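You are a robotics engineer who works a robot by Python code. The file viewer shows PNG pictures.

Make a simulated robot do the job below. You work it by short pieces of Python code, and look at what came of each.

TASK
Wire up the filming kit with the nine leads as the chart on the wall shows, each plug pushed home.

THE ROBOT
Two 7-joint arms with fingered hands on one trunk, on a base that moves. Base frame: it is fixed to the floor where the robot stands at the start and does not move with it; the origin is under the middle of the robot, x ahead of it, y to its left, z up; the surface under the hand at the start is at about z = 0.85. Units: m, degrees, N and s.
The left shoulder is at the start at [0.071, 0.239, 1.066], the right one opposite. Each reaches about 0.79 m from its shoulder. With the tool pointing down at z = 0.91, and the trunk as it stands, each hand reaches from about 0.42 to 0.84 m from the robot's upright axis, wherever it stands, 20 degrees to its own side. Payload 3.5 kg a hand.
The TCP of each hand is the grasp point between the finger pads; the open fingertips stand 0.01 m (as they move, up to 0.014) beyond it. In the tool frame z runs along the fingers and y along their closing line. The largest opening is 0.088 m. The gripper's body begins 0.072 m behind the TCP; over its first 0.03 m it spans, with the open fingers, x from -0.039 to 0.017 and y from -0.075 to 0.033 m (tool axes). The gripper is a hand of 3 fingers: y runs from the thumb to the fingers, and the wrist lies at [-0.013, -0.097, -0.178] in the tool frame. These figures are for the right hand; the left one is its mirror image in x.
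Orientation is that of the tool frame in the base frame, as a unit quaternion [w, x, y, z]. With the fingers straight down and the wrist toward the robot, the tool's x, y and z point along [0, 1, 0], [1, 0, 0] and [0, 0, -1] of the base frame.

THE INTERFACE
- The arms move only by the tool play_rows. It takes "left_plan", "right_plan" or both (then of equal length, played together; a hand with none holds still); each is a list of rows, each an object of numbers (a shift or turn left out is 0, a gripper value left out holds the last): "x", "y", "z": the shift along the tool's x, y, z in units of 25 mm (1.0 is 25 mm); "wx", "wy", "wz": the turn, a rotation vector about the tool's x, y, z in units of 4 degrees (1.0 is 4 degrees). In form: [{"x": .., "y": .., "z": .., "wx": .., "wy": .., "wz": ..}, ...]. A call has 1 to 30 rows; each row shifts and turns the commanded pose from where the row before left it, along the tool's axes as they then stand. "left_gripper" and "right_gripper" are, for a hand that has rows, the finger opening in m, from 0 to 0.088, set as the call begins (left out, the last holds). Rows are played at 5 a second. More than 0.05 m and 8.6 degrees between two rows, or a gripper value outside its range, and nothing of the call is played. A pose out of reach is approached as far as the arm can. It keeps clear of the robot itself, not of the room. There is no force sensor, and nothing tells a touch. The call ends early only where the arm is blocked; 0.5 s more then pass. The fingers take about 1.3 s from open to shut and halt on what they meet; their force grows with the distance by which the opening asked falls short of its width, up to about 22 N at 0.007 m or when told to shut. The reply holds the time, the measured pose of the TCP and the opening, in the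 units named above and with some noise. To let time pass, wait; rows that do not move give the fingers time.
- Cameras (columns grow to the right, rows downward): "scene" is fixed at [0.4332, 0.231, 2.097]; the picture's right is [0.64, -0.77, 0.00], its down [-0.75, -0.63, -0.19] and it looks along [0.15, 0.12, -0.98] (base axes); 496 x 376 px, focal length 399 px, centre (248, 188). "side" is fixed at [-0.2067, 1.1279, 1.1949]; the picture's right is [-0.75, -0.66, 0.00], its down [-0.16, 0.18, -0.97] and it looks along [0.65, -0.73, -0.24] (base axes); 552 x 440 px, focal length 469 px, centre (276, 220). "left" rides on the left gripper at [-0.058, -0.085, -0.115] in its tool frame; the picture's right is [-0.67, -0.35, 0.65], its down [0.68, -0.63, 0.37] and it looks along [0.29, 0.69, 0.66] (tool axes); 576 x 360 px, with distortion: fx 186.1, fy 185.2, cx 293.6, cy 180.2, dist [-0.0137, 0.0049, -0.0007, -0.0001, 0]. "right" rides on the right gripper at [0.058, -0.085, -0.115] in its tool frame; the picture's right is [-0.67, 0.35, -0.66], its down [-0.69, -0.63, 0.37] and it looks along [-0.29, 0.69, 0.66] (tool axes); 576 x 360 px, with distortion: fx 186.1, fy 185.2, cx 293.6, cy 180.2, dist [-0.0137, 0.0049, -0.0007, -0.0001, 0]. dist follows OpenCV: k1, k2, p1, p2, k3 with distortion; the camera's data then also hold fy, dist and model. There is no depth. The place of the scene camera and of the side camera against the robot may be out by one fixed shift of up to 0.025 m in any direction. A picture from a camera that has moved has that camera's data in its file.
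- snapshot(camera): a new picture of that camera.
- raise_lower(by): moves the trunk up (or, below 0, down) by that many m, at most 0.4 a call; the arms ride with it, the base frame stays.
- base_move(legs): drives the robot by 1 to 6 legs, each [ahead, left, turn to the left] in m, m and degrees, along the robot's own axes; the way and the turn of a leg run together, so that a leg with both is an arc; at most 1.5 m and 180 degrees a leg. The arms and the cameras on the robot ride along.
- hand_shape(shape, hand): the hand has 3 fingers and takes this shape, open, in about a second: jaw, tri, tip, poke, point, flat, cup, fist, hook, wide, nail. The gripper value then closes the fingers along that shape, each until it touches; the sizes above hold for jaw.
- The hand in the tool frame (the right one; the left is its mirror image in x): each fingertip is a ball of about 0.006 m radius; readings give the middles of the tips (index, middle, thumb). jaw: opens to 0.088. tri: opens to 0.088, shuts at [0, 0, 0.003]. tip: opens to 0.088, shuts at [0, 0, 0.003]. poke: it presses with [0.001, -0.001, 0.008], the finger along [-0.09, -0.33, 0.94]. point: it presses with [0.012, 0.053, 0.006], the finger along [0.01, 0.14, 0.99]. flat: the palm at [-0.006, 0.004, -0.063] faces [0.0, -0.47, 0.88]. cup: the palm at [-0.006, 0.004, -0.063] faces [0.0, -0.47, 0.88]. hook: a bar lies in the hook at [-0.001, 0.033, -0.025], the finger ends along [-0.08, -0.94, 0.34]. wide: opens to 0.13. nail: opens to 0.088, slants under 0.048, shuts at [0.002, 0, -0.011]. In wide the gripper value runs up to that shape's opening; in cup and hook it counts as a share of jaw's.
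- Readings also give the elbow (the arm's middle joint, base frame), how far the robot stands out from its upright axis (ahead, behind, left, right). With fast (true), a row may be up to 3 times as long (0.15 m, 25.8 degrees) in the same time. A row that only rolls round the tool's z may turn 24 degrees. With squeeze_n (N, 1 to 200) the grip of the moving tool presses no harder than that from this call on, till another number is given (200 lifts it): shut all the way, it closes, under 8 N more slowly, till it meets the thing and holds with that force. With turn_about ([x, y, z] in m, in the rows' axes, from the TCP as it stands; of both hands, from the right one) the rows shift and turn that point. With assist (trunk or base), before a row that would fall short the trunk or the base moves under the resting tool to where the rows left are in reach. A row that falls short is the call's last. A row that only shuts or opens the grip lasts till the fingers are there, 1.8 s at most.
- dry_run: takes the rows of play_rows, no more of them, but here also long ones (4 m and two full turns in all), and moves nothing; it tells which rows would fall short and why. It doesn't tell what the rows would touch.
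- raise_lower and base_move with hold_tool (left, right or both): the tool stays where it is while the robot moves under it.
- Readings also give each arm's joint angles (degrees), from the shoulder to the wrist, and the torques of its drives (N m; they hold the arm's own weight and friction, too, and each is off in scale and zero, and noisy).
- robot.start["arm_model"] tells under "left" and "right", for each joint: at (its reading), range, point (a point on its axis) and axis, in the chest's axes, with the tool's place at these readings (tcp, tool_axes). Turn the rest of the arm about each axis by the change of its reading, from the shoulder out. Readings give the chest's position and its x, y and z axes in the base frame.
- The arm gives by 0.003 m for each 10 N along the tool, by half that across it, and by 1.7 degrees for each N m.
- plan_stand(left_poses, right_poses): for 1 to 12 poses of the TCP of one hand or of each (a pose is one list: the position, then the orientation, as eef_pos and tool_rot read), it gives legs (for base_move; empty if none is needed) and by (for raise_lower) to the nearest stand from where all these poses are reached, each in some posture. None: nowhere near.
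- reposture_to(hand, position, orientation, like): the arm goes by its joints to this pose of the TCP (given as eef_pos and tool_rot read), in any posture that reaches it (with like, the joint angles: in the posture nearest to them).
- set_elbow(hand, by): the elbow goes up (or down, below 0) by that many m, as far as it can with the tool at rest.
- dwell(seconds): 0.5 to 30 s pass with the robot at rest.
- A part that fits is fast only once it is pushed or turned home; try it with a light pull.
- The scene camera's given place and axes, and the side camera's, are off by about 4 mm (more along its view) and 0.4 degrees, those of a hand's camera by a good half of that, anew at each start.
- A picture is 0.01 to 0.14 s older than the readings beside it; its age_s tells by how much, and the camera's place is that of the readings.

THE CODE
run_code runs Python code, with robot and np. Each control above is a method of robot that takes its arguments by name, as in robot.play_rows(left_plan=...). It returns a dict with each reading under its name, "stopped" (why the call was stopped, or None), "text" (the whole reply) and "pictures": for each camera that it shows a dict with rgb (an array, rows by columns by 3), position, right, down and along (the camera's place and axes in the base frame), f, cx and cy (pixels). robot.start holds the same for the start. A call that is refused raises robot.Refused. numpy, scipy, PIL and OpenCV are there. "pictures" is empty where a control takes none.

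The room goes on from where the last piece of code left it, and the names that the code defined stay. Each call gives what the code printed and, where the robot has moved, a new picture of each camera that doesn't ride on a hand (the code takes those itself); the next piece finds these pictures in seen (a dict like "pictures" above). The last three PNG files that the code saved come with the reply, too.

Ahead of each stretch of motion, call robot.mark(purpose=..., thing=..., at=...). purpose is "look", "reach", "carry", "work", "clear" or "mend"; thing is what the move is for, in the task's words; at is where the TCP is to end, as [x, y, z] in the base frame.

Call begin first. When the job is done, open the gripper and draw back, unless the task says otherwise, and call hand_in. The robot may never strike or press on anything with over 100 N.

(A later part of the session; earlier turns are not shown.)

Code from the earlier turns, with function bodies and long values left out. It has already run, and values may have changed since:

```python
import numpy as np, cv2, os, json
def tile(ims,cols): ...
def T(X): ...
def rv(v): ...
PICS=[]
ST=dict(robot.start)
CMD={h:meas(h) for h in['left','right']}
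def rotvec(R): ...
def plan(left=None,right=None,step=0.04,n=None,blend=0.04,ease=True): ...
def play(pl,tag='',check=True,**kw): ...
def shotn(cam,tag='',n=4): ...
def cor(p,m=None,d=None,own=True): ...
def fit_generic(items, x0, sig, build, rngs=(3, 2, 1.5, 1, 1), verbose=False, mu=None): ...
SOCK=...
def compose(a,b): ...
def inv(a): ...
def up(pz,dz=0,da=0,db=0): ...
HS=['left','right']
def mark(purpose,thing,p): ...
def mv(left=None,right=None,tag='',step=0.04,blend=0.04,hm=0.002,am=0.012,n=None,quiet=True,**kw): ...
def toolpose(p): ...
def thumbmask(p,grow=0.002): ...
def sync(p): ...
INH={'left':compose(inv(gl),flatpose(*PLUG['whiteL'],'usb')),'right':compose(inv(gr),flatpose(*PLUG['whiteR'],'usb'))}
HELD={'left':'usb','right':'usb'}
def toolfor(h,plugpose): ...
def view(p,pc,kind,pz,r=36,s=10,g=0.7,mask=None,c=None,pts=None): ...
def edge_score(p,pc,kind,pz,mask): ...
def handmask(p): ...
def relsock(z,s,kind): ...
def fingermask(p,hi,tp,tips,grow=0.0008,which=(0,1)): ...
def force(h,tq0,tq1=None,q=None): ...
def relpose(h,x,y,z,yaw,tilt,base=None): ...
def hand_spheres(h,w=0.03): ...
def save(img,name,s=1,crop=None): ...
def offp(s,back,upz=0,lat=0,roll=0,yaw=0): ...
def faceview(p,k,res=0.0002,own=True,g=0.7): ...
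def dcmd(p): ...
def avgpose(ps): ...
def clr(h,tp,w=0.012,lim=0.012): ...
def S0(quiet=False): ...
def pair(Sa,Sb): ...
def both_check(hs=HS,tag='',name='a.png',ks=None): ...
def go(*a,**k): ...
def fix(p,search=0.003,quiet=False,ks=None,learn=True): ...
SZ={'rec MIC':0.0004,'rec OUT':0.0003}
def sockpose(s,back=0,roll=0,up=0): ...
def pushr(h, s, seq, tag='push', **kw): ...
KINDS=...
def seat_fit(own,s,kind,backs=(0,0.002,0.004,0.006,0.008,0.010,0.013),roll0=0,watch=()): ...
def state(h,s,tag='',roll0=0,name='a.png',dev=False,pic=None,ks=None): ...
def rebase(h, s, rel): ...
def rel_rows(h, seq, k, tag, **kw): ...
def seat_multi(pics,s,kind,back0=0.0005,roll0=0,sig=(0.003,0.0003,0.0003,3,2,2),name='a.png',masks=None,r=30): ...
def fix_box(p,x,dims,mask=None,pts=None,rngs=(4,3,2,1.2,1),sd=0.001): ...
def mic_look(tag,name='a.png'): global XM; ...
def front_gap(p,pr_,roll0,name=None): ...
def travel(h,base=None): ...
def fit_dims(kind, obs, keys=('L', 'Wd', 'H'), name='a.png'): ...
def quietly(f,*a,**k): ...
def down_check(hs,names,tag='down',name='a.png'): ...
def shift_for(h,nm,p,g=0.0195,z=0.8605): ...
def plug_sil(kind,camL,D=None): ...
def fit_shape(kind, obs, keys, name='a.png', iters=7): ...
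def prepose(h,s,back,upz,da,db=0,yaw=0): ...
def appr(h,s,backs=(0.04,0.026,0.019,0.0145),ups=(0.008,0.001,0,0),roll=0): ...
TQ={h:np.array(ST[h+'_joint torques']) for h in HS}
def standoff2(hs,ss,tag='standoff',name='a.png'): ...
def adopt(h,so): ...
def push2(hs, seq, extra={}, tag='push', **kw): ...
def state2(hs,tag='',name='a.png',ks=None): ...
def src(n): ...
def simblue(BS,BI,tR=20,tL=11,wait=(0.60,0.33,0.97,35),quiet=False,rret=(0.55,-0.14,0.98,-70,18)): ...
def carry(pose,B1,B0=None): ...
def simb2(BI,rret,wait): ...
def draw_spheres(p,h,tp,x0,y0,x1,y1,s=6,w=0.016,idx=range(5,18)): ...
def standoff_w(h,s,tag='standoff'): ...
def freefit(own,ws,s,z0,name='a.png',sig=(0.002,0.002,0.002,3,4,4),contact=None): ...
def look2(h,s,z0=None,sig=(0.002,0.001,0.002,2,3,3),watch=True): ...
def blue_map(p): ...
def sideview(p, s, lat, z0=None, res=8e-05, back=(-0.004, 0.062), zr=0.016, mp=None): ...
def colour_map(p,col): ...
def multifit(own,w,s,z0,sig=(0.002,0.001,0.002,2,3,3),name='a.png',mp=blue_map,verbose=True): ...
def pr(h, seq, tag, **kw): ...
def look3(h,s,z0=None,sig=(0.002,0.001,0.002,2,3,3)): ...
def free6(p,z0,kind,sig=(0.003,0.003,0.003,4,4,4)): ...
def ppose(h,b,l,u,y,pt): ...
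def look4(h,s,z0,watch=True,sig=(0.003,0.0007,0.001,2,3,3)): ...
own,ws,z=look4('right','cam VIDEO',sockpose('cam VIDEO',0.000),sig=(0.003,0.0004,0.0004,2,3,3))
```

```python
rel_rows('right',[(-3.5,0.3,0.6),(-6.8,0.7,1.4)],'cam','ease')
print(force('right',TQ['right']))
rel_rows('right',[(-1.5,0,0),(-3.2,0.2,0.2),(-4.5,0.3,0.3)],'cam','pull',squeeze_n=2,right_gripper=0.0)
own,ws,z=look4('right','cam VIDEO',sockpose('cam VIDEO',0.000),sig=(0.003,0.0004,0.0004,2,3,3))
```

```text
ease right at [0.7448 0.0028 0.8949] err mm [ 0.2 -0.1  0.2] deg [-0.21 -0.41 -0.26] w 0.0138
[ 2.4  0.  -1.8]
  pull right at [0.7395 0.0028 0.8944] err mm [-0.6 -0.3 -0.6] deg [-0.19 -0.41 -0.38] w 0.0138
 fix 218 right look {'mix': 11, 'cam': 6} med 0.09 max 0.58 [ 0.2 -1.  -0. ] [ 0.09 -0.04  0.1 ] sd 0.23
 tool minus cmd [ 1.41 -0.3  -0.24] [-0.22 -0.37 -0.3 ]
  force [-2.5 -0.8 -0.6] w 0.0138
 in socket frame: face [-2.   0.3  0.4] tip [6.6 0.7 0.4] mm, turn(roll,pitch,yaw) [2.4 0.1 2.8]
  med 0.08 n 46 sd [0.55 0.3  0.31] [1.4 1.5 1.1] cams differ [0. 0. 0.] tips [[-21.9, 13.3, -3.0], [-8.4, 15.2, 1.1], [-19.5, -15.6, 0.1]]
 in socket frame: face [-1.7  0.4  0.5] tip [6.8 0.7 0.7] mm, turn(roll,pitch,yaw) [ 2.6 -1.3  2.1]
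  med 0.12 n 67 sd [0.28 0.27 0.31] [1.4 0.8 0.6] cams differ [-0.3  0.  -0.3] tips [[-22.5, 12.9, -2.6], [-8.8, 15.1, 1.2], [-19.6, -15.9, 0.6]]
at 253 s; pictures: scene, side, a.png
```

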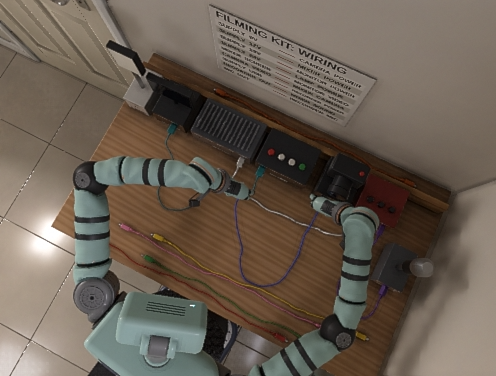

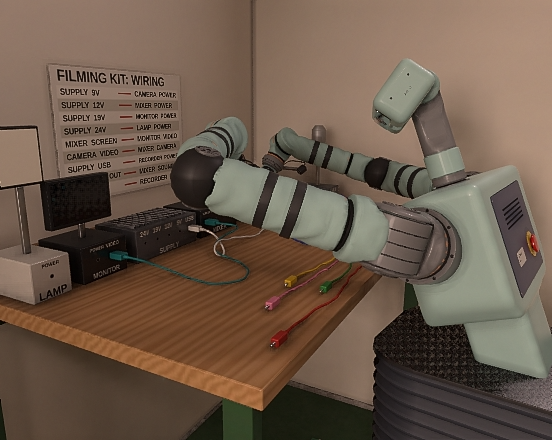

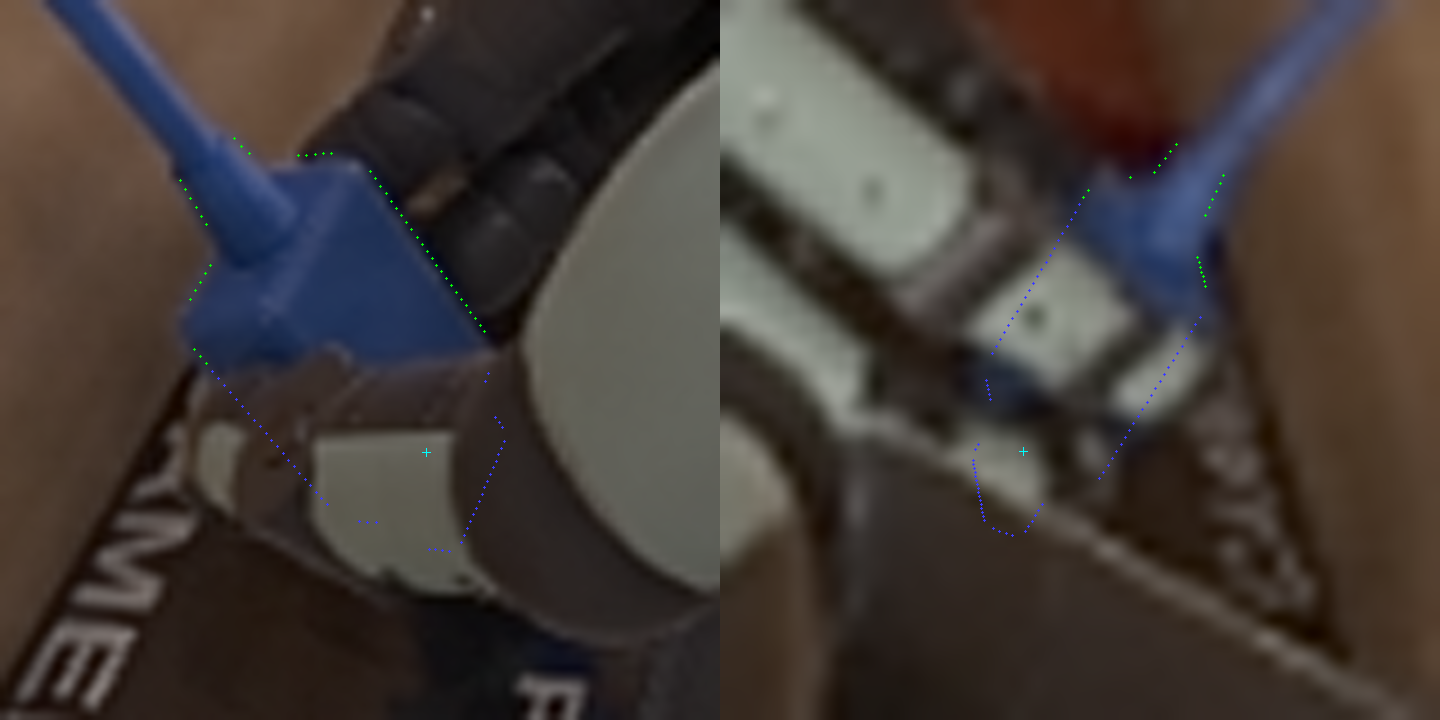

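```python
CSEAT=CMD['right']; HELD['right']=None
mark('clear','blue lead at CAMERA VIDEO',up(CMD['right'],0.022,-0.014)[0])
play({'right':[CMD['right']]+plan(None,[up(CMD['right'],0.022,-0.014)],n=3)['right']},'open',squeeze_n=14,right_gripper=0.032)
own=fix(shotn('right','seatcheck',10),learn=False); w_=fix(shotn('left','watch',10),quiet=True)
z,rel=seat_multi([own],'cam VIDEO','hdmi',back0=0.001,name='a.png',masks=[thumbmask(own,0.001)])
z,rel=seat_multi([own,w_],'cam VIDEO','hdmi',back0=0.001,name=None,masks=[thumbmask(own,0.001),handmask(w_)|fingermask(w_,'right',toolpose(own),ST['right_fingertips'])])
save(tile([view(own,cor(own),'hdmi0',sockpose('cam VIDEO'),40,10),view(w_,cor(w_),'hdmi0',sockpose('cam VIDEO'),20,20)],2),'b.png')
```

```text
open right at [0.7249 0.0033 0.9147] err mm [-1.2  0.2 -2.3] deg [-0.3  -0.4  -0.39] w 0.0328
 fix 220 right seatcheck {'mix': 7, 'cam': 8} med 0.07 max 0.29 [ 0.4 -0.4  0.2] [ 0.04 -0.02  0.09] sd 0.26
 in socket frame: face [-1.6  0.1  0.4] tip [7.  0.4 0.3] mm, turn(roll,pitch,yaw) [5.1 0.7 2. ]
  med 0.22 n 46 sd 0.62
 in socket frame: face [ 0.1  0.6 -0.1] tip [8.7 0.5 0.4] mm, turn(roll,pitch,yaw) [ 2.4 -3.7 -0.7]
  med 0.35 n 78 sd 0.27
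at 256 s; pictures: scene, side, a.png, b.png
```

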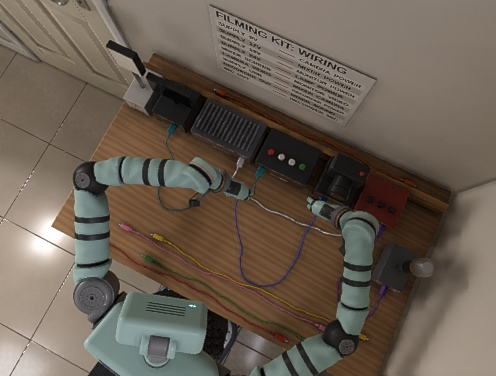

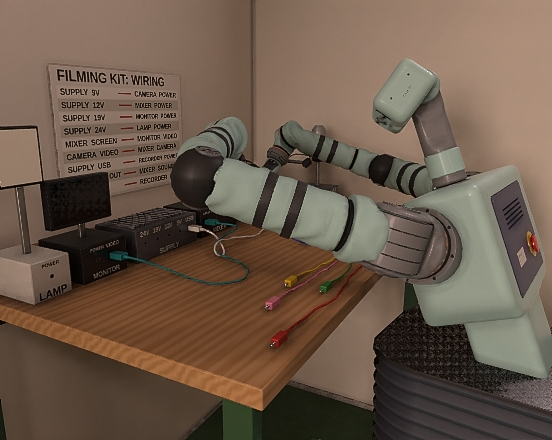

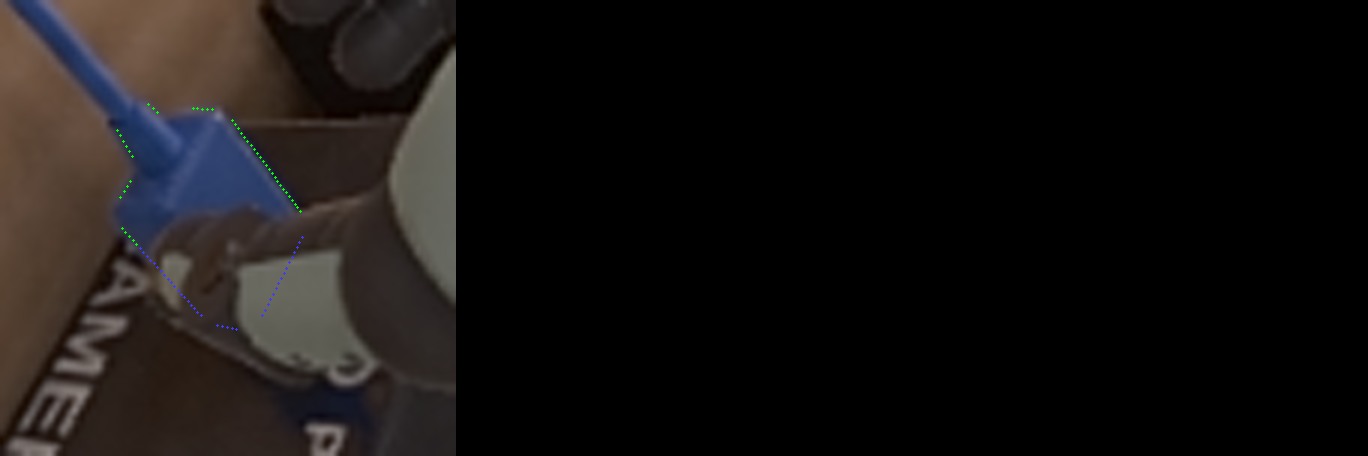

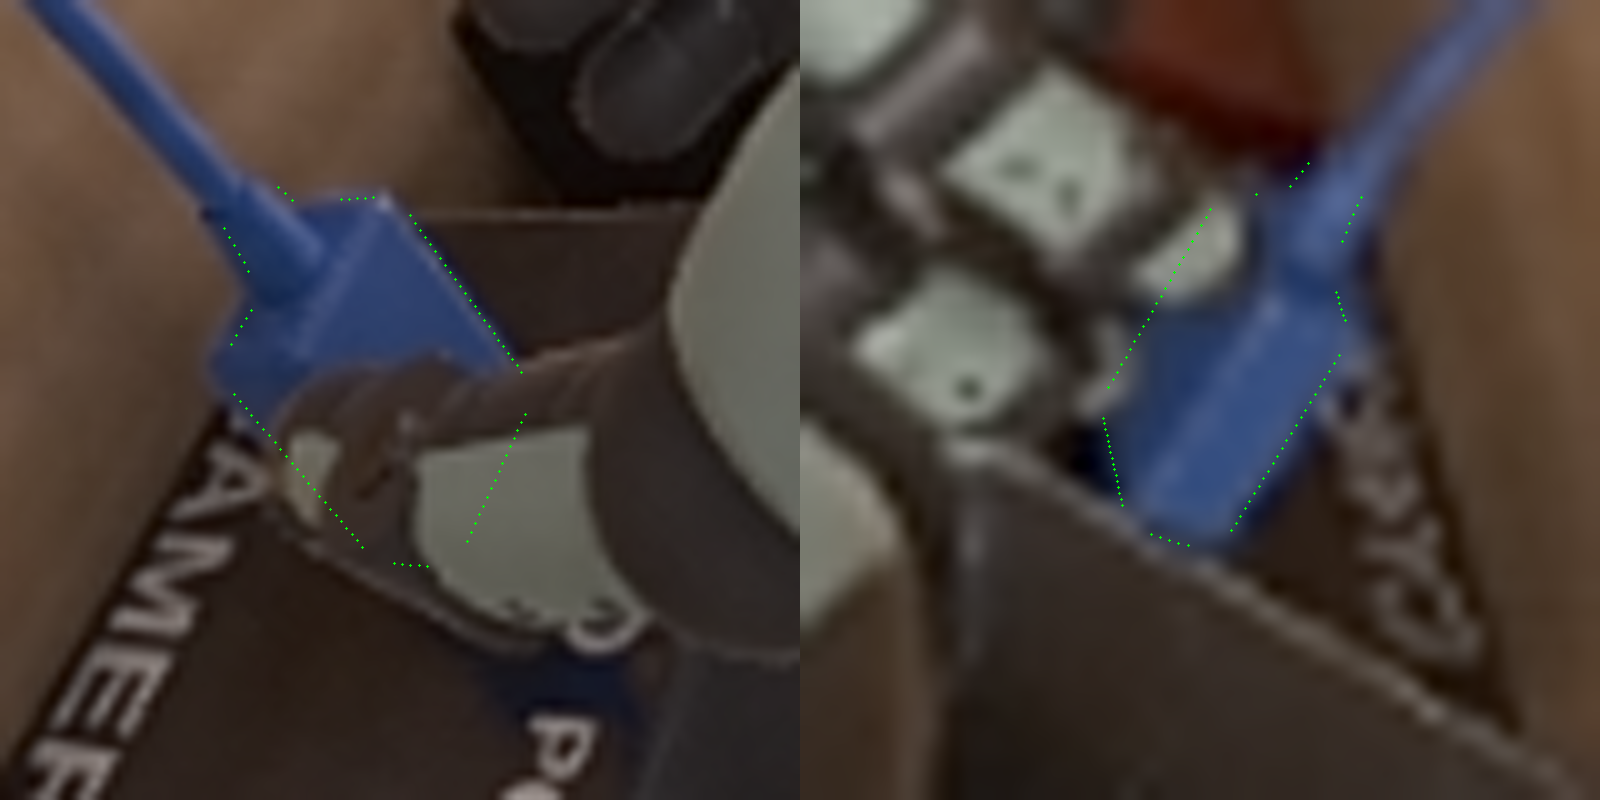

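```python
mv(None,[up(CSEAT,0.04,-0.062)],'back',am=0.003)
own2=fix(shotn('right','seatcheck',10),learn=False); w2=fix(shotn('left','watch',10),quiet=True)
z,rel=seat_multi([own2],'cam VIDEO','hdmi',back0=0.001,name='a.png')
z,rel=seat_multi([own2,own],'cam VIDEO','hdmi',back0=0.001,name=None,masks=[None,thumbmask(own,0.001)])
z,rel=seat_multi([own2,own,w2],'cam VIDEO','hdmi',back0=0.001,name=None,masks=[None,thumbmask(own,0.001),None])
save(tile([view(own2,cor(own2),'hdmi0',z,32,12),view(w2,cor(w2),'hdmi0',z,19,20)],2),'b.png')
save(np.hstack([faceview(own2,'cam',0.00015),faceview(PICS[166],'cam',0.00015)]),'c.png')
```

```text
back right at [0.6775 0.0044 0.9343] err mm [-0.6  1.2 -0.7] deg [-0.3  -0.38 -0.41] w 0.0324
 fix 222 right seatcheck {'cam': 13} med 0.04 max 0.16 [-0.1 -0.4  0.4] [0.03 0.02 0.02] sd 0.33
 in socket frame: face [ 0.6 -0.3 -0.1] tip [9.2 0.  0.1] mm, turn(roll,pitch,yaw) [-0.1 -1.3  2.2]
  med 0.10 n 36 sd 0.66
 in socket frame: face [-1.1 -0.4  0.4] tip [ 7.5 -0.1  0.3] mm, turn(roll,pitch,yaw) [5.2 1.1 1.6]
  med 0.36 n 81 sd 0.52
 in socket frame: face [-0.7 -0.3  0.2] tip [ 7.9 -0.3  0.4] mm, turn(roll,pitch,yaw) [-1.9 -1.3  0.1]
  med 0.39 n 138 sd 0.23
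at 257 s; pictures: scene, side, a.png, b.png, c.png
```

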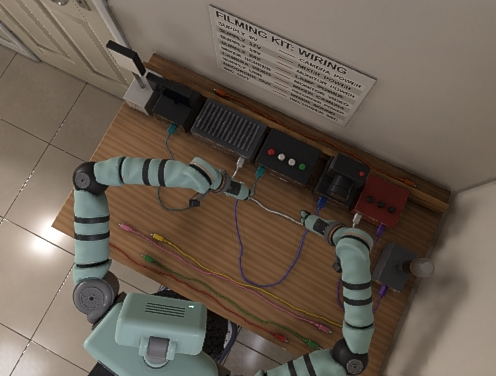

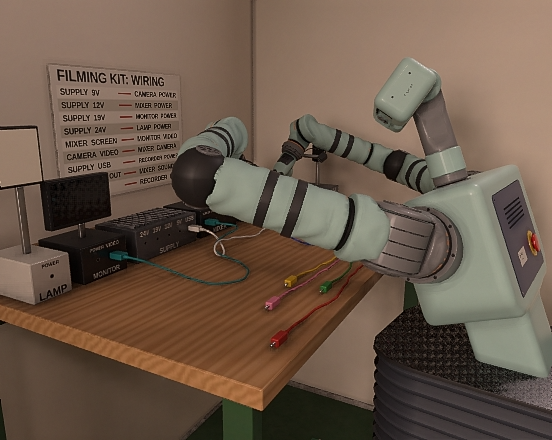

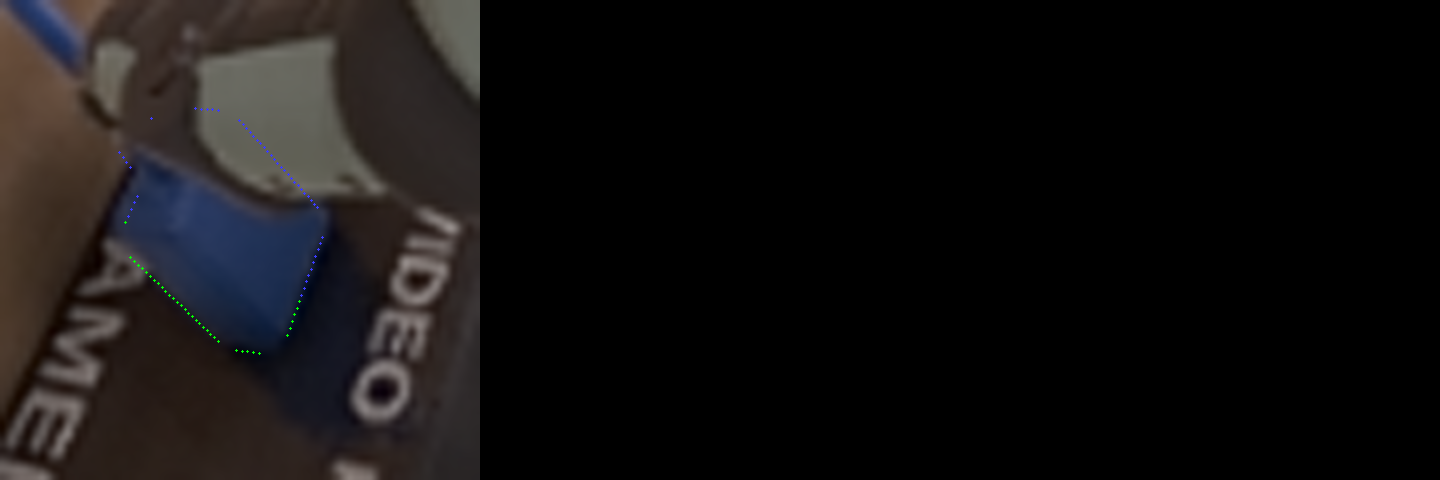

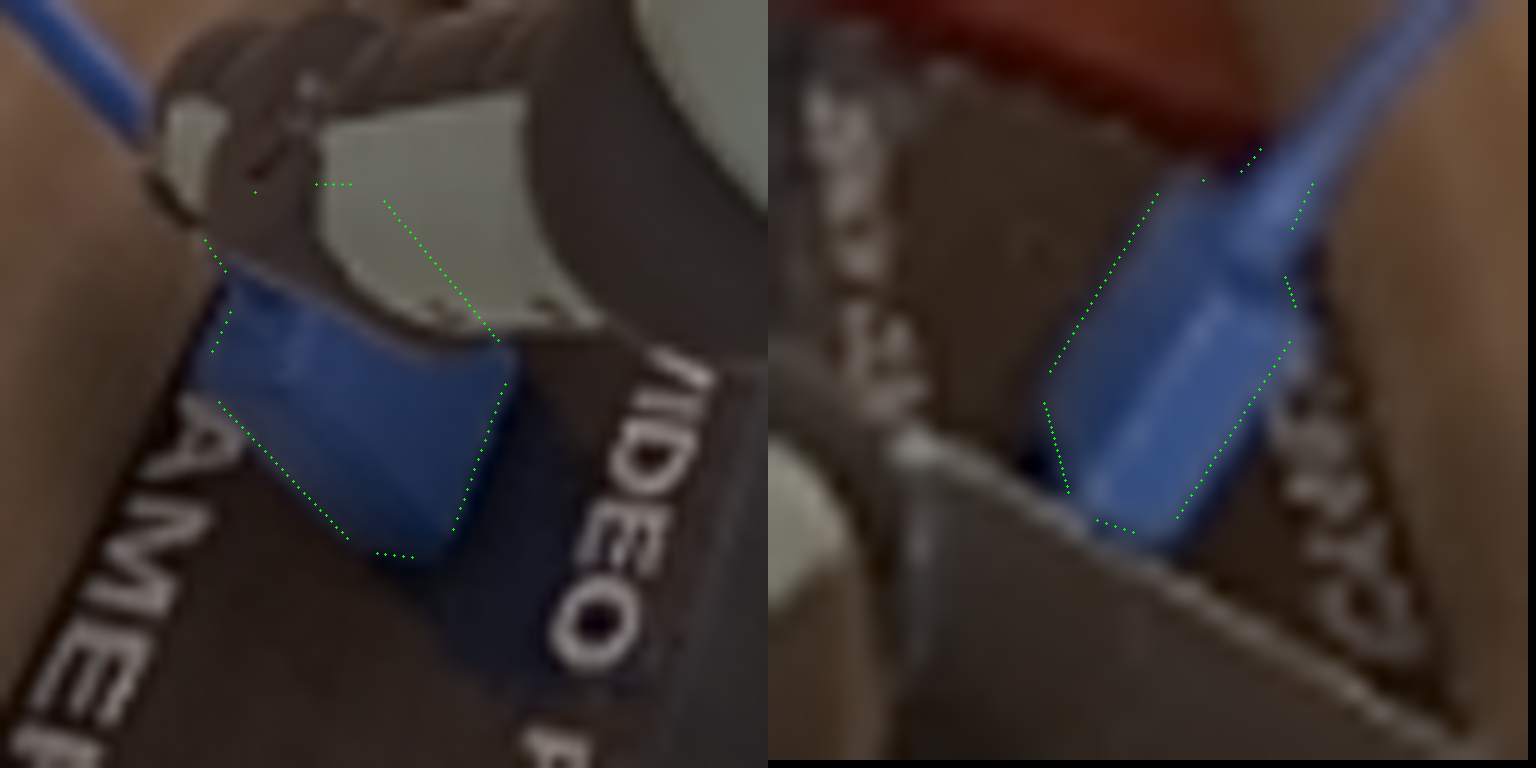

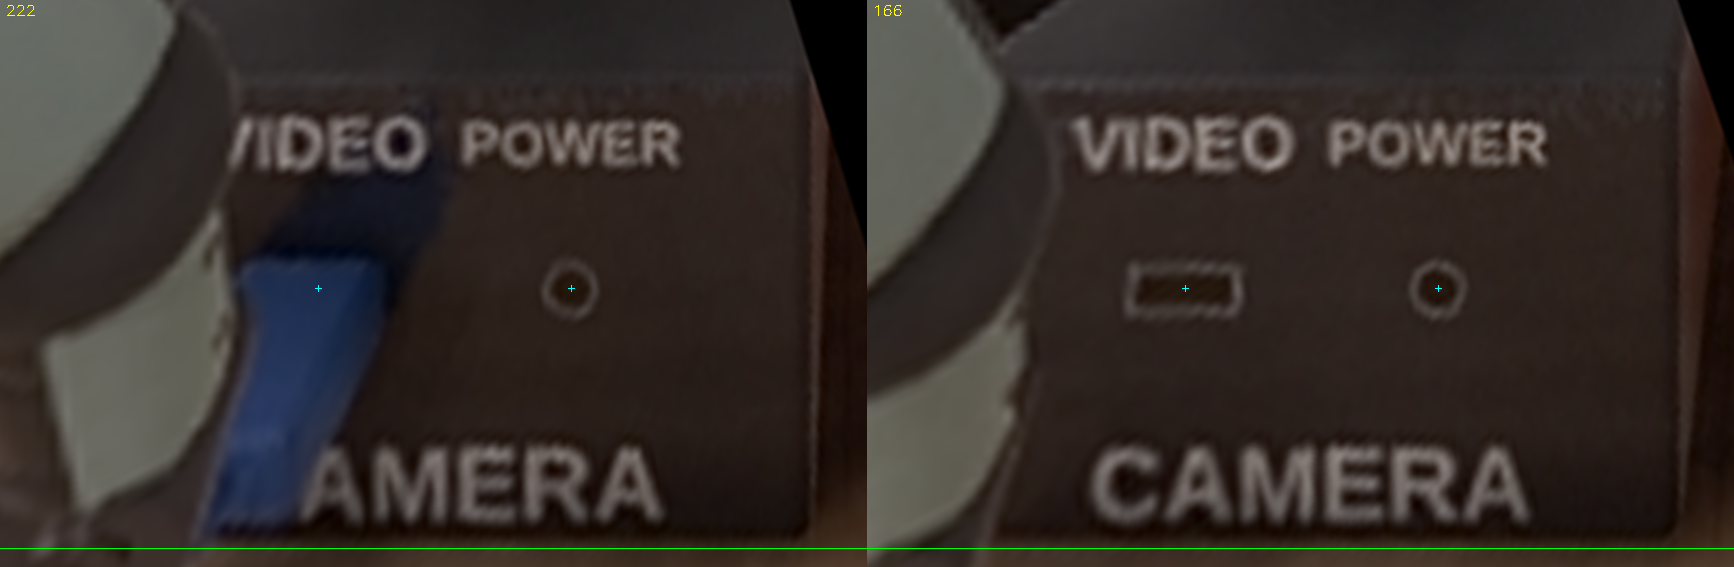

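```python
p=fix(shotn('left','pre',6),quiet=True); sync(p)
RR=relpose('right',0.54,-0.17,0.965,-66,18)
wl=[toolfor('left',offp('mix CAMERA',0.06,0.028))]
mark('carry','blue lead to MIXER CAMERA',toolfor('left',offp('mix CAMERA',0.0))[0])
s=S0(); s.move(wl,[RR],'both')
pl=plan(wl,[RR]); n=len(pl['right']); print(n)
pl['left']=[CMD['left']]*2+pl['left']; pl['right']=pl['right']+[pl['right'][-1]]*2
print([pair(*[np.c_[pl[h][i][0]+hand_spheres(h)[:,:3]@pl[h][i][1].T,hand_spheres(h)[:,3]] for h in HS])[0] for i in range(n+2)])
play(pl,'swap')
o=both_check(HS,'before mix CAMERA'); save(np.hstack([faceview(o[h],'mix',0.0002) for h in HS]),'b.png')
```

```text
both | arms apart 60
   l lim 36(j5) q4 70 sv 0.077 hand 66 mid2/mix arm 80 shoulder/table q [123  39 -75  70 128 -72  -9] el [0.53 0.44 1.06]
   r lim 21(j4) q4 81 sv 0.089 hand 74 mid/cam arm 51 elbow/rwall q [ 127   78  -73  123  112 -101   76] el [ 0.32 -0.24  1.1 ]
13
[136, 136, 129, 118, 109, 100, 93, 87, 83, 80, 77, 74, 69, 64, 62]
  swap left at [0.6821 0.0951 0.9249] err mm [-0.3 -1.   2.4] deg [-0.19  0.02  0.02] w 0.015
  swap right at [ 0.5643 -0.0042  0.9625] err mm [-1.7  0.2 -2.5] deg [-0.23 -0.15 -0.32] w 0.0324
 fix 225 left before mix CAMERA {'mix': 13} med 0.06 max 0.26 [ 0.3  1.5 -0.6] [-0.06 -0.04  0.02] sd 0.29
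 tool minus cmd [-0.35 -0.44  1.4 ] [-0.27 -0.02  0.08]
 joint left in hand [ 0.02   -0.0011  0.007 ] rot [-0.1 -0.3 -0.1] cams differ [0. 0. 0.] med 0.15 47 sd [0.4  0.54 0.66] [1.5 1.3 1. ] tips [[-26.2, -13.4, -1.1], [-13.0, -14.5, 1.8], [-19.1, 15.3, 0.4]]
 fix 226 right before mix CAMERA {'mic': 4, 'mix': 15, 'cam': 4} med 0.15 max 0.30 [-0.7 -0.6  0.5] [ 0.07 -0.12 -0.03] sd 0.31
 tool minus cmd [-0.93  0.9  -2.55] [-0.11 -0.32 -0.36]
at 261 s; pictures: scene, side, a.png, b.png
```

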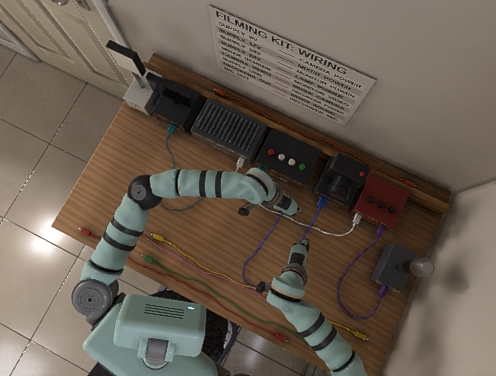

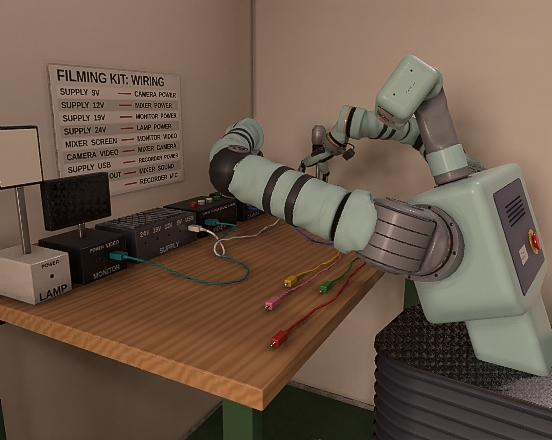

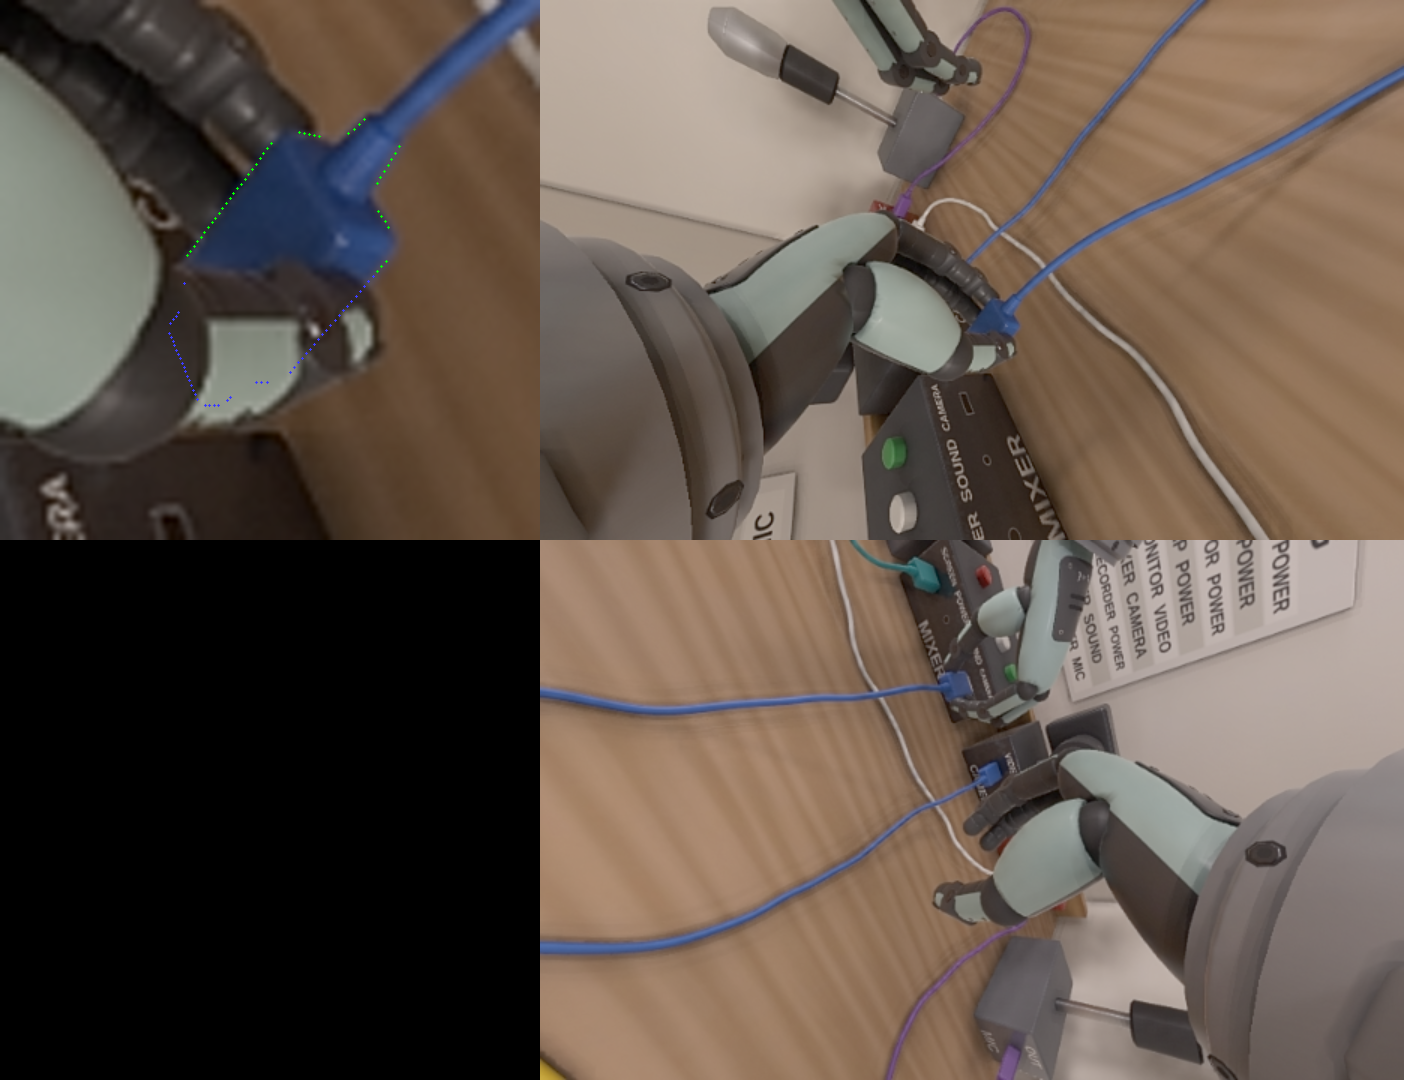

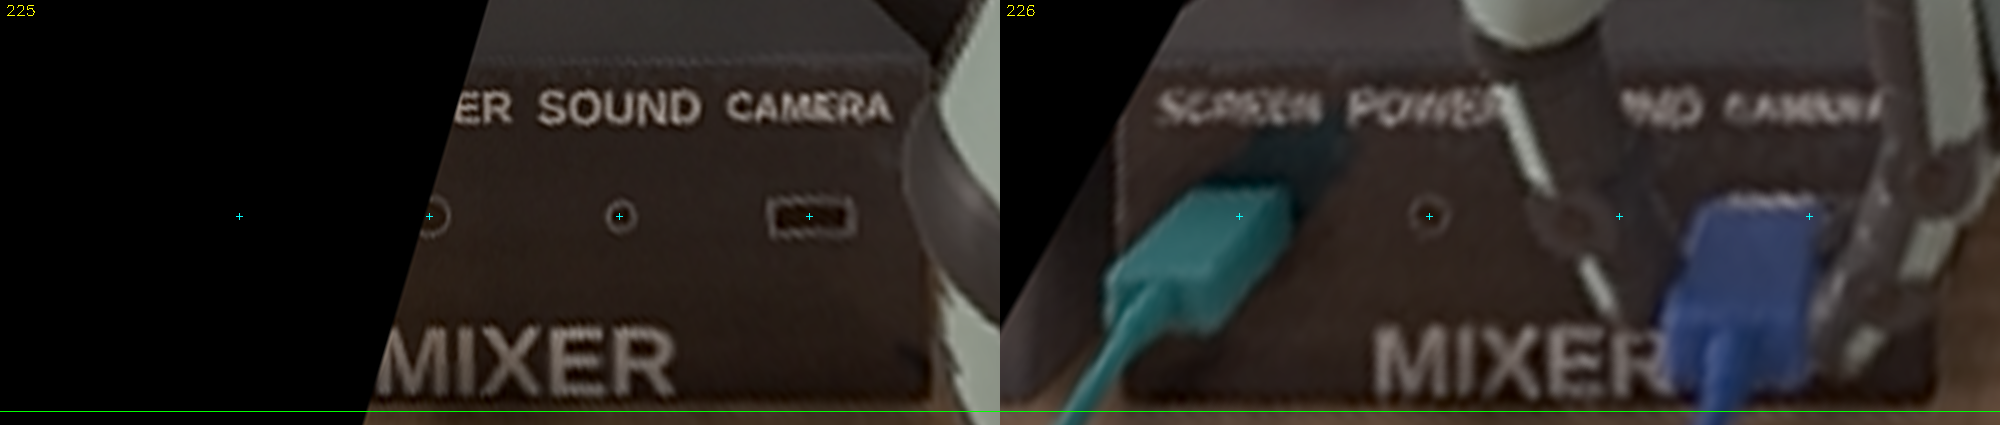

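```python
SOCK['mix CAMERA']=('mix',SOCK['mix CAMERA'][1]-0.0004); SZ['mix CAMERA']=-0.0001
def fit2(own,ws,s,z0,name='a.png',sig=(0.002,0.001,0.002,2,3,3),cd=0.0004,starts=(-0.0015,0,0.0015,0.003),verbose=True,r=(40,9,24,15)):
    h=own['cam']; kind=KINDS[s]; tp=toolpose(own); m=thumbmask(own,0.001); items=[(own,cor(own),'own',m)]; ms=[m]
    for w in ws:
        mw=fingermask(w,h,tp,own['st'][h+'_fingertips'],grow=0.0003,which=(0,1,2))|handmask(w); items.append((w,cor(w),'w',mw)); ms.append(mw)
    b=lambda x,key:(kind,z0[0]+z0[1]@x[:3]+(x[6:9] if key=='w' else 0),z0[1]@rv(x[3:6]),None); res=[]
    v=(z0[0]-cor(own)['position'])@z0[1]; v/=abs(v[2])
    for t in starts:
        x0=np.zeros(9); x0[:3]=v*t
        x,sd,med,n=fit_generic(items,x0,list(sig)+[cd]*3,b,(2.5,2,1.5,1,1),mu=np.zeros(9)); zo=b(x,'own')[1:3]; zw=b(x,'w')[1:3]
        sc=[edge_score(p,pc,kind,zo if k=='own' else zw,mk) for p,pc,k,mk in items]; res.append((sum(sc),zo,zw,x,sd,med,n))
        if verbose: print('  t %.1f'%(t*1000),np.round(sc,3),end=''); relsock(zo,s,kind)
    res.sort(key=lambda r:-r[0]); sc,zo,zw,x,sd,med,n=res[0]; rel=relsock(zo,s,kind)
    print('  med %.2f n %d'%(med,n),'sd',np.round(sd[:3]*1000,2),np.round(sd[3:6],1),'cams differ',np.round(T(x[6:9])*1000,1),'tips',np.round([(tp[0]+tp[1]@np.array(t)-zo[0])@zo[1]*1000 for t in own['st'][h+'_fingertips']],1).tolist())
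    if name: save(tile([view(own,cor(own),kind,zo,r[0],r[1],mask=m,pts=[sockpose(s)[0]])]+[view(w,cor(w),kind,zw,r[2],r[3],mask=mw,pts=[sockpose(s)[0]]) for w,mw in zip(ws,ms[1:])],2),name)
    return zo,rel
z,rel=fit2(o['left'],[o['right']],'mix CAMERA',compose(toolpose(o['left']),INH['left']),name='b.png')
ihA=compose(inv(toolpose(o['left'])),z); print(ihA[0],INH['left'][0],rotvec(INH['left'][1].T@ihA[1]))
INH['left']=ihA; sync(o['left'])
mv(appr('left','mix CAMERA',(0.036,0.024,0.018,0.0128)),None,'appr',step=0.014,blend=0.01)
TQ['left']=np.array(ST['left_joint torques'])
def look5(h,s,z0=None,watch=True,**k):
    oh='left' if h=='right' else 'right'
    own=fix(shotn(h,'look',8),learn=False); dcmd(own); print('  force',force(h,TQ[h]),'w',ST[h+'_width']); ws=[fix(shotn(oh,'watch',8),quiet=True)] if watch else []
    z,rel=fit2(own,ws,s,z0 or compose(toolpose(own),INH[h]),**k); return own,ws,z
own,ws,z=look5('left','mix CAMERA')
```

```text
t -1.5 [0.372 0.345] in socket frame: face [-60.2   0.5  29.9] tip [-51.6   0.7  30. ] mm, turn(roll,pitch,yaw) [ 0.2 -0.9  0.9]
  t 0.0 [0.372 0.348] in socket frame: face [-60.1   0.5  29.9] tip [-51.5   0.7  30.1] mm, turn(roll,pitch,yaw) [ 0.1 -1.4  1.3]
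  t 1.5 [0.372 0.348] in socket frame: face [-60.2   0.5  29.9] tip [-51.6   0.7  30.1] mm, turn(roll,pitch,yaw) [ 0.2 -1.4  1.3]
  t 3.0 [0.372 0.348] in socket frame: face [-60.1   0.5  29.8] tip [-51.5   0.7  30. ] mm, turn(roll,pitch,yaw) [ 0.1 -1.4  1.2]
 in socket frame: face [-60.1   0.5  29.9] tip [-51.5   0.7  30.1] mm, turn(roll,pitch,yaw) [ 0.1 -1.4  1.3]
  med 0.18 n 82 sd [0.31 0.33 0.36] [1.3 0.7 0.6] cams differ [-0.4  0.4 -0.5] tips [[-26.5, -13.3, -0.9], [-13.2, -14.7, 1.7], [-18.7, 15.2, 0.3]]
[ 0.02   -0.0016  0.0066] [ 0.02   -0.0011  0.007 ] [ 0.4183 -1.0584  1.3021]
  appr left at [0.7299 0.0944 0.8954] err mm [ 0.4 -1.3  0.8] deg [ 0.43 -0.33 -0.16] w 0.0157
 fix 227 left look {'mix': 10} med 0.06 max 0.35 [-0.1  0.1 -0.9] [-0.06 -0.02  0.  ] sd 0.26
 tool minus cmd [-0.04 -0.32  0.29] [ 0.26 -0.11 -0.25]
  force [0. 0. 0.] w 0.0157
  t -1.5 [0.37  0.335] in socket frame: face [-14.1   0.2   0.7] tip [-5.5  0.3  0.6] mm, turn(roll,pitch,yaw) [0.  0.6 0.7]
  t 0.0 [0.37  0.335] in socket frame: face [-14.1   0.1   0.6] tip [-5.5  0.3  0.6] mm, turn(roll,pitch,yaw) [0.1 0.5 0.7]
  t 1.5 [0.37  0.335] in socket frame: face [-14.    0.1   0.6] tip [-5.4  0.2  0.5] mm, turn(roll,pitch,yaw) [0.2 0.3 0.8]
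  t 3.0 [0.37  0.335] in socket frame: face [-14.    0.1   0.6] tip [-5.4  0.2  0.5] mm, turn(roll,pitch,yaw) [0.1 0.3 0.9]
 in socket frame: face [-14.1   0.2   0.7] tip [-5.5  0.3  0.6] mm, turn(roll,pitch,yaw) [0.  0.6 0.7]
  med 0.13 n 76 sd [0.32 0.38 0.39] [1.4 0.9 0.7] cams differ [-0.3  0.3 -0.3] tips [[-25.1, -15.6, -2.0], [-10.8, -13.2, 0.9], [-19.2, 13.8, 0.8]]
at 263 s; pictures: scene, side, b.png, a.png
```

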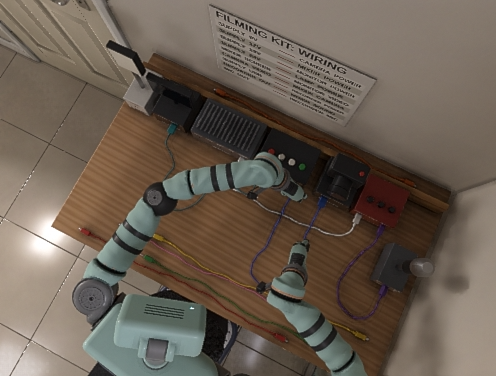

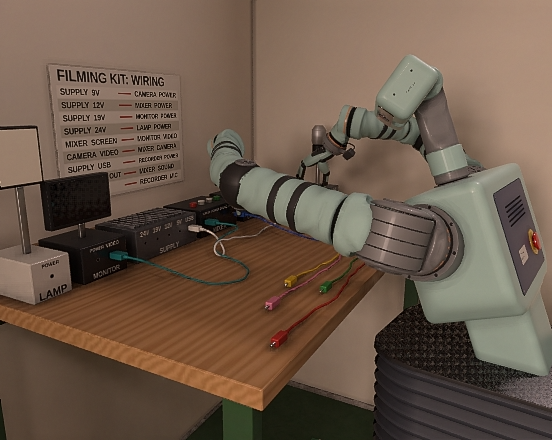

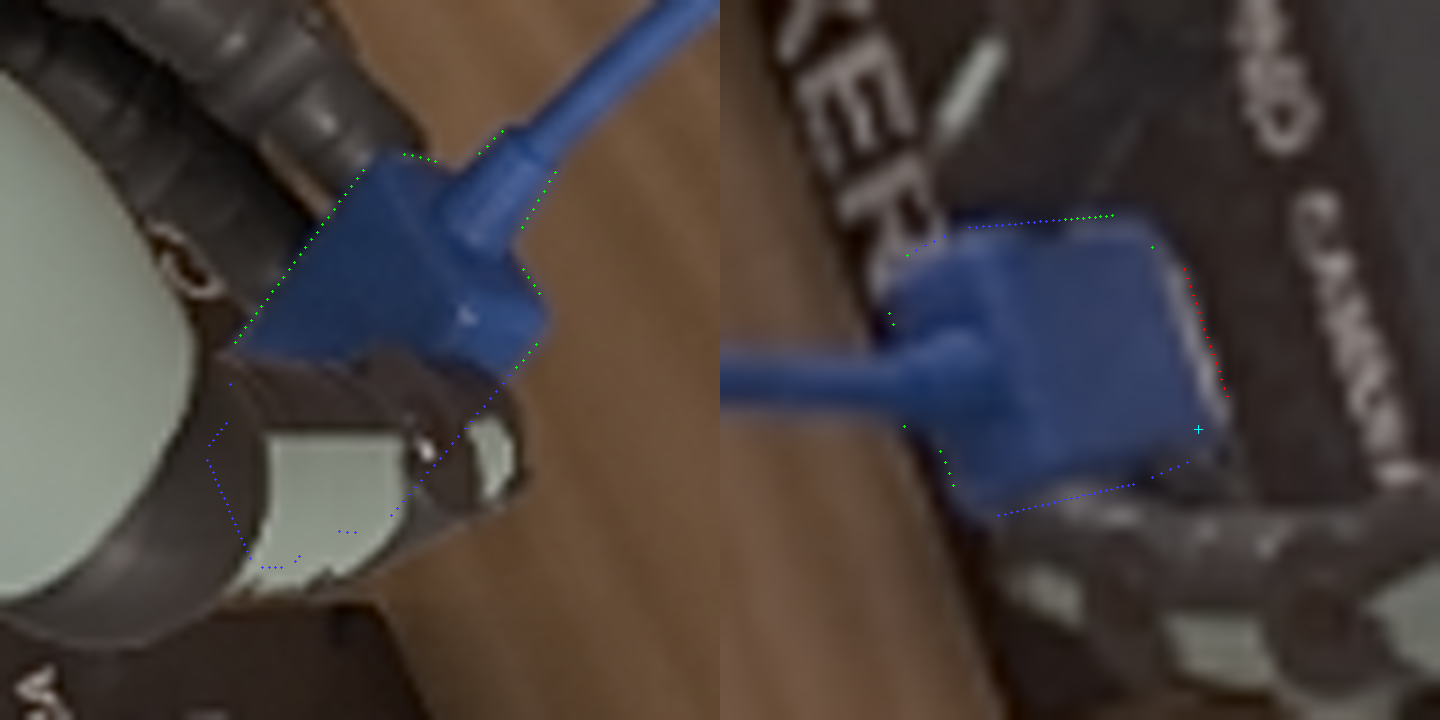

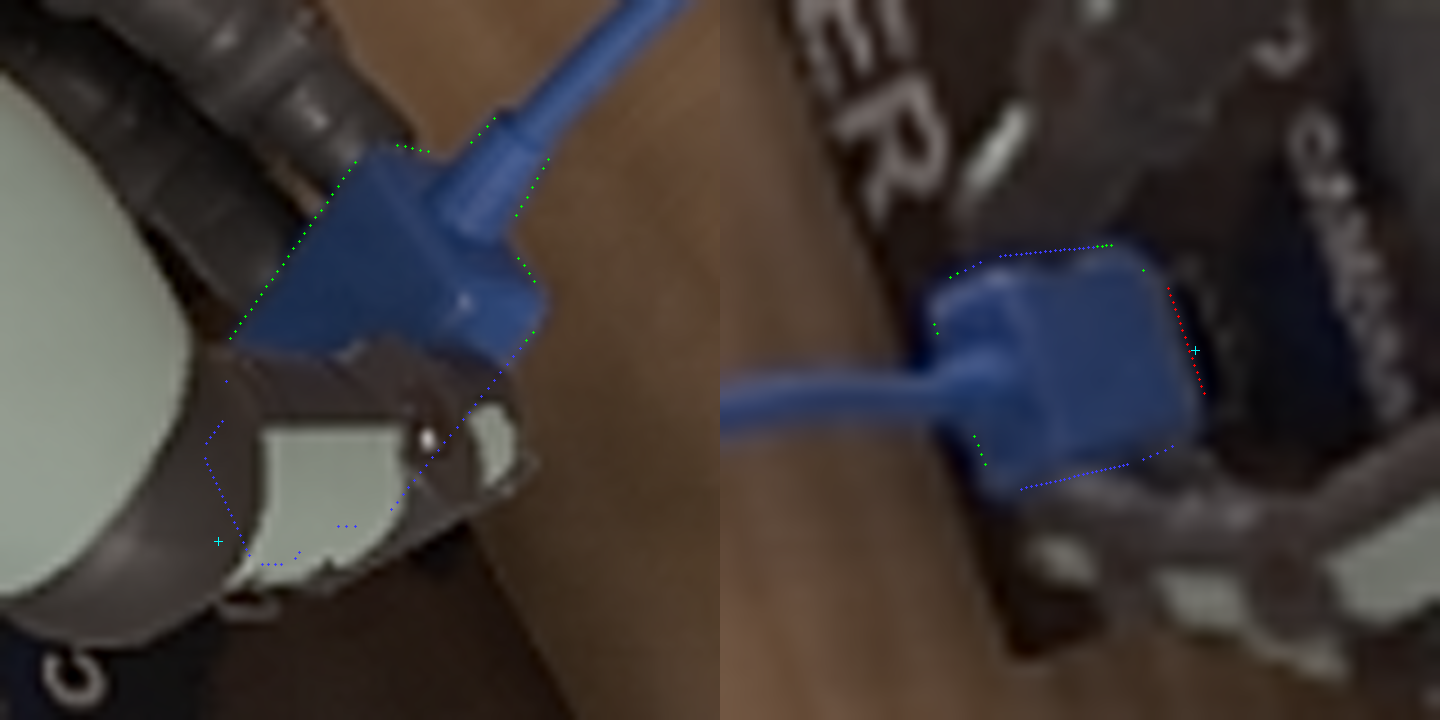

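```python
INH['left']=avgpose([INH['left'],compose(inv(toolpose(own)),z)])
relsock(compose(CMD['left'],INH['left']),'mix CAMERA','hdmi')
mark('work','blue lead: push the plug home in MIXER CAMERA',toolfor('left',offp('mix CAMERA',0.0))[0])
pr('left',[(11.5,0,0,0,0),(9.8,0,0,0,0),(8.2,0,0,0,0),(6.6,0,0,0,0),(5.0,0.1,-0.1,0,0)],'feed')
own,ws,z=look5('left','mix CAMERA',sig=(0.003,0.001,0.0015,2,3,3))
```

```text
in socket frame: face [-13.4   0.3   0.2] tip [-4.8  0.4  0.1] mm, turn(roll,pitch,yaw) [-0.1  0.3  0.5]
  feed left at [0.737  0.0935 0.8935] err mm [-0.9 -2.2 -0.7] deg [ 0.28  0.24 -0.14] w 0.0156
 fix 229 left look {'mix': 11} med 0.06 max 0.40 [ 0.3  0.8 -0.1] [-0.05 -0.03  0.03] sd 0.22
 tool minus cmd [-1.2  -0.62  0.43] [ 0.22  0.25 -0.14]
  force [ 3.9  0.2 -0.4] w 0.0156
  t -1.5 [0.372 0.332] in socket frame: face [-7.6 -0.2  0.7] tip [ 1.  -0.1  0.7] mm, turn(roll,pitch,yaw) [-0.   0.1  0.8]
  t 0.0 [0.372 0.348] in socket frame: face [-6.9 -1.4 -0.1] tip [ 1.7 -1.2  0. ] mm, turn(roll,pitch,yaw) [-0.2 -1.1  0.9]
  t 1.5 [0.372 0.348] in socket frame: face [-6.8 -1.4 -0.1] tip [ 1.7 -1.2  0. ] mm, turn(roll,pitch,yaw) [-0.2 -1.1  0.9]
  t 3.0 [0.372 0.35 ] in socket frame: face [-6.8 -1.4 -0.1] tip [ 1.8 -1.2  0.1] mm, turn(roll,pitch,yaw) [-0.2 -1.2  1. ]
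 in socket frame: face [-6.8 -1.4 -0.1] tip [ 1.8 -1.2  0.1] mm, turn(roll,pitch,yaw) [-0.2 -1.2  1. ]
  med 0.15 n 82 sd [0.3  0.36 0.38] [1.4 0.7 0.6] cams differ [-0.2 -0.  -0.3] tips [[-25.3, -14.2, -0.7], [-10.9, -12.0, 1.7], [-19.0, 15.1, 2.0]]
at 264 s; pictures: scene, side, a.png
```

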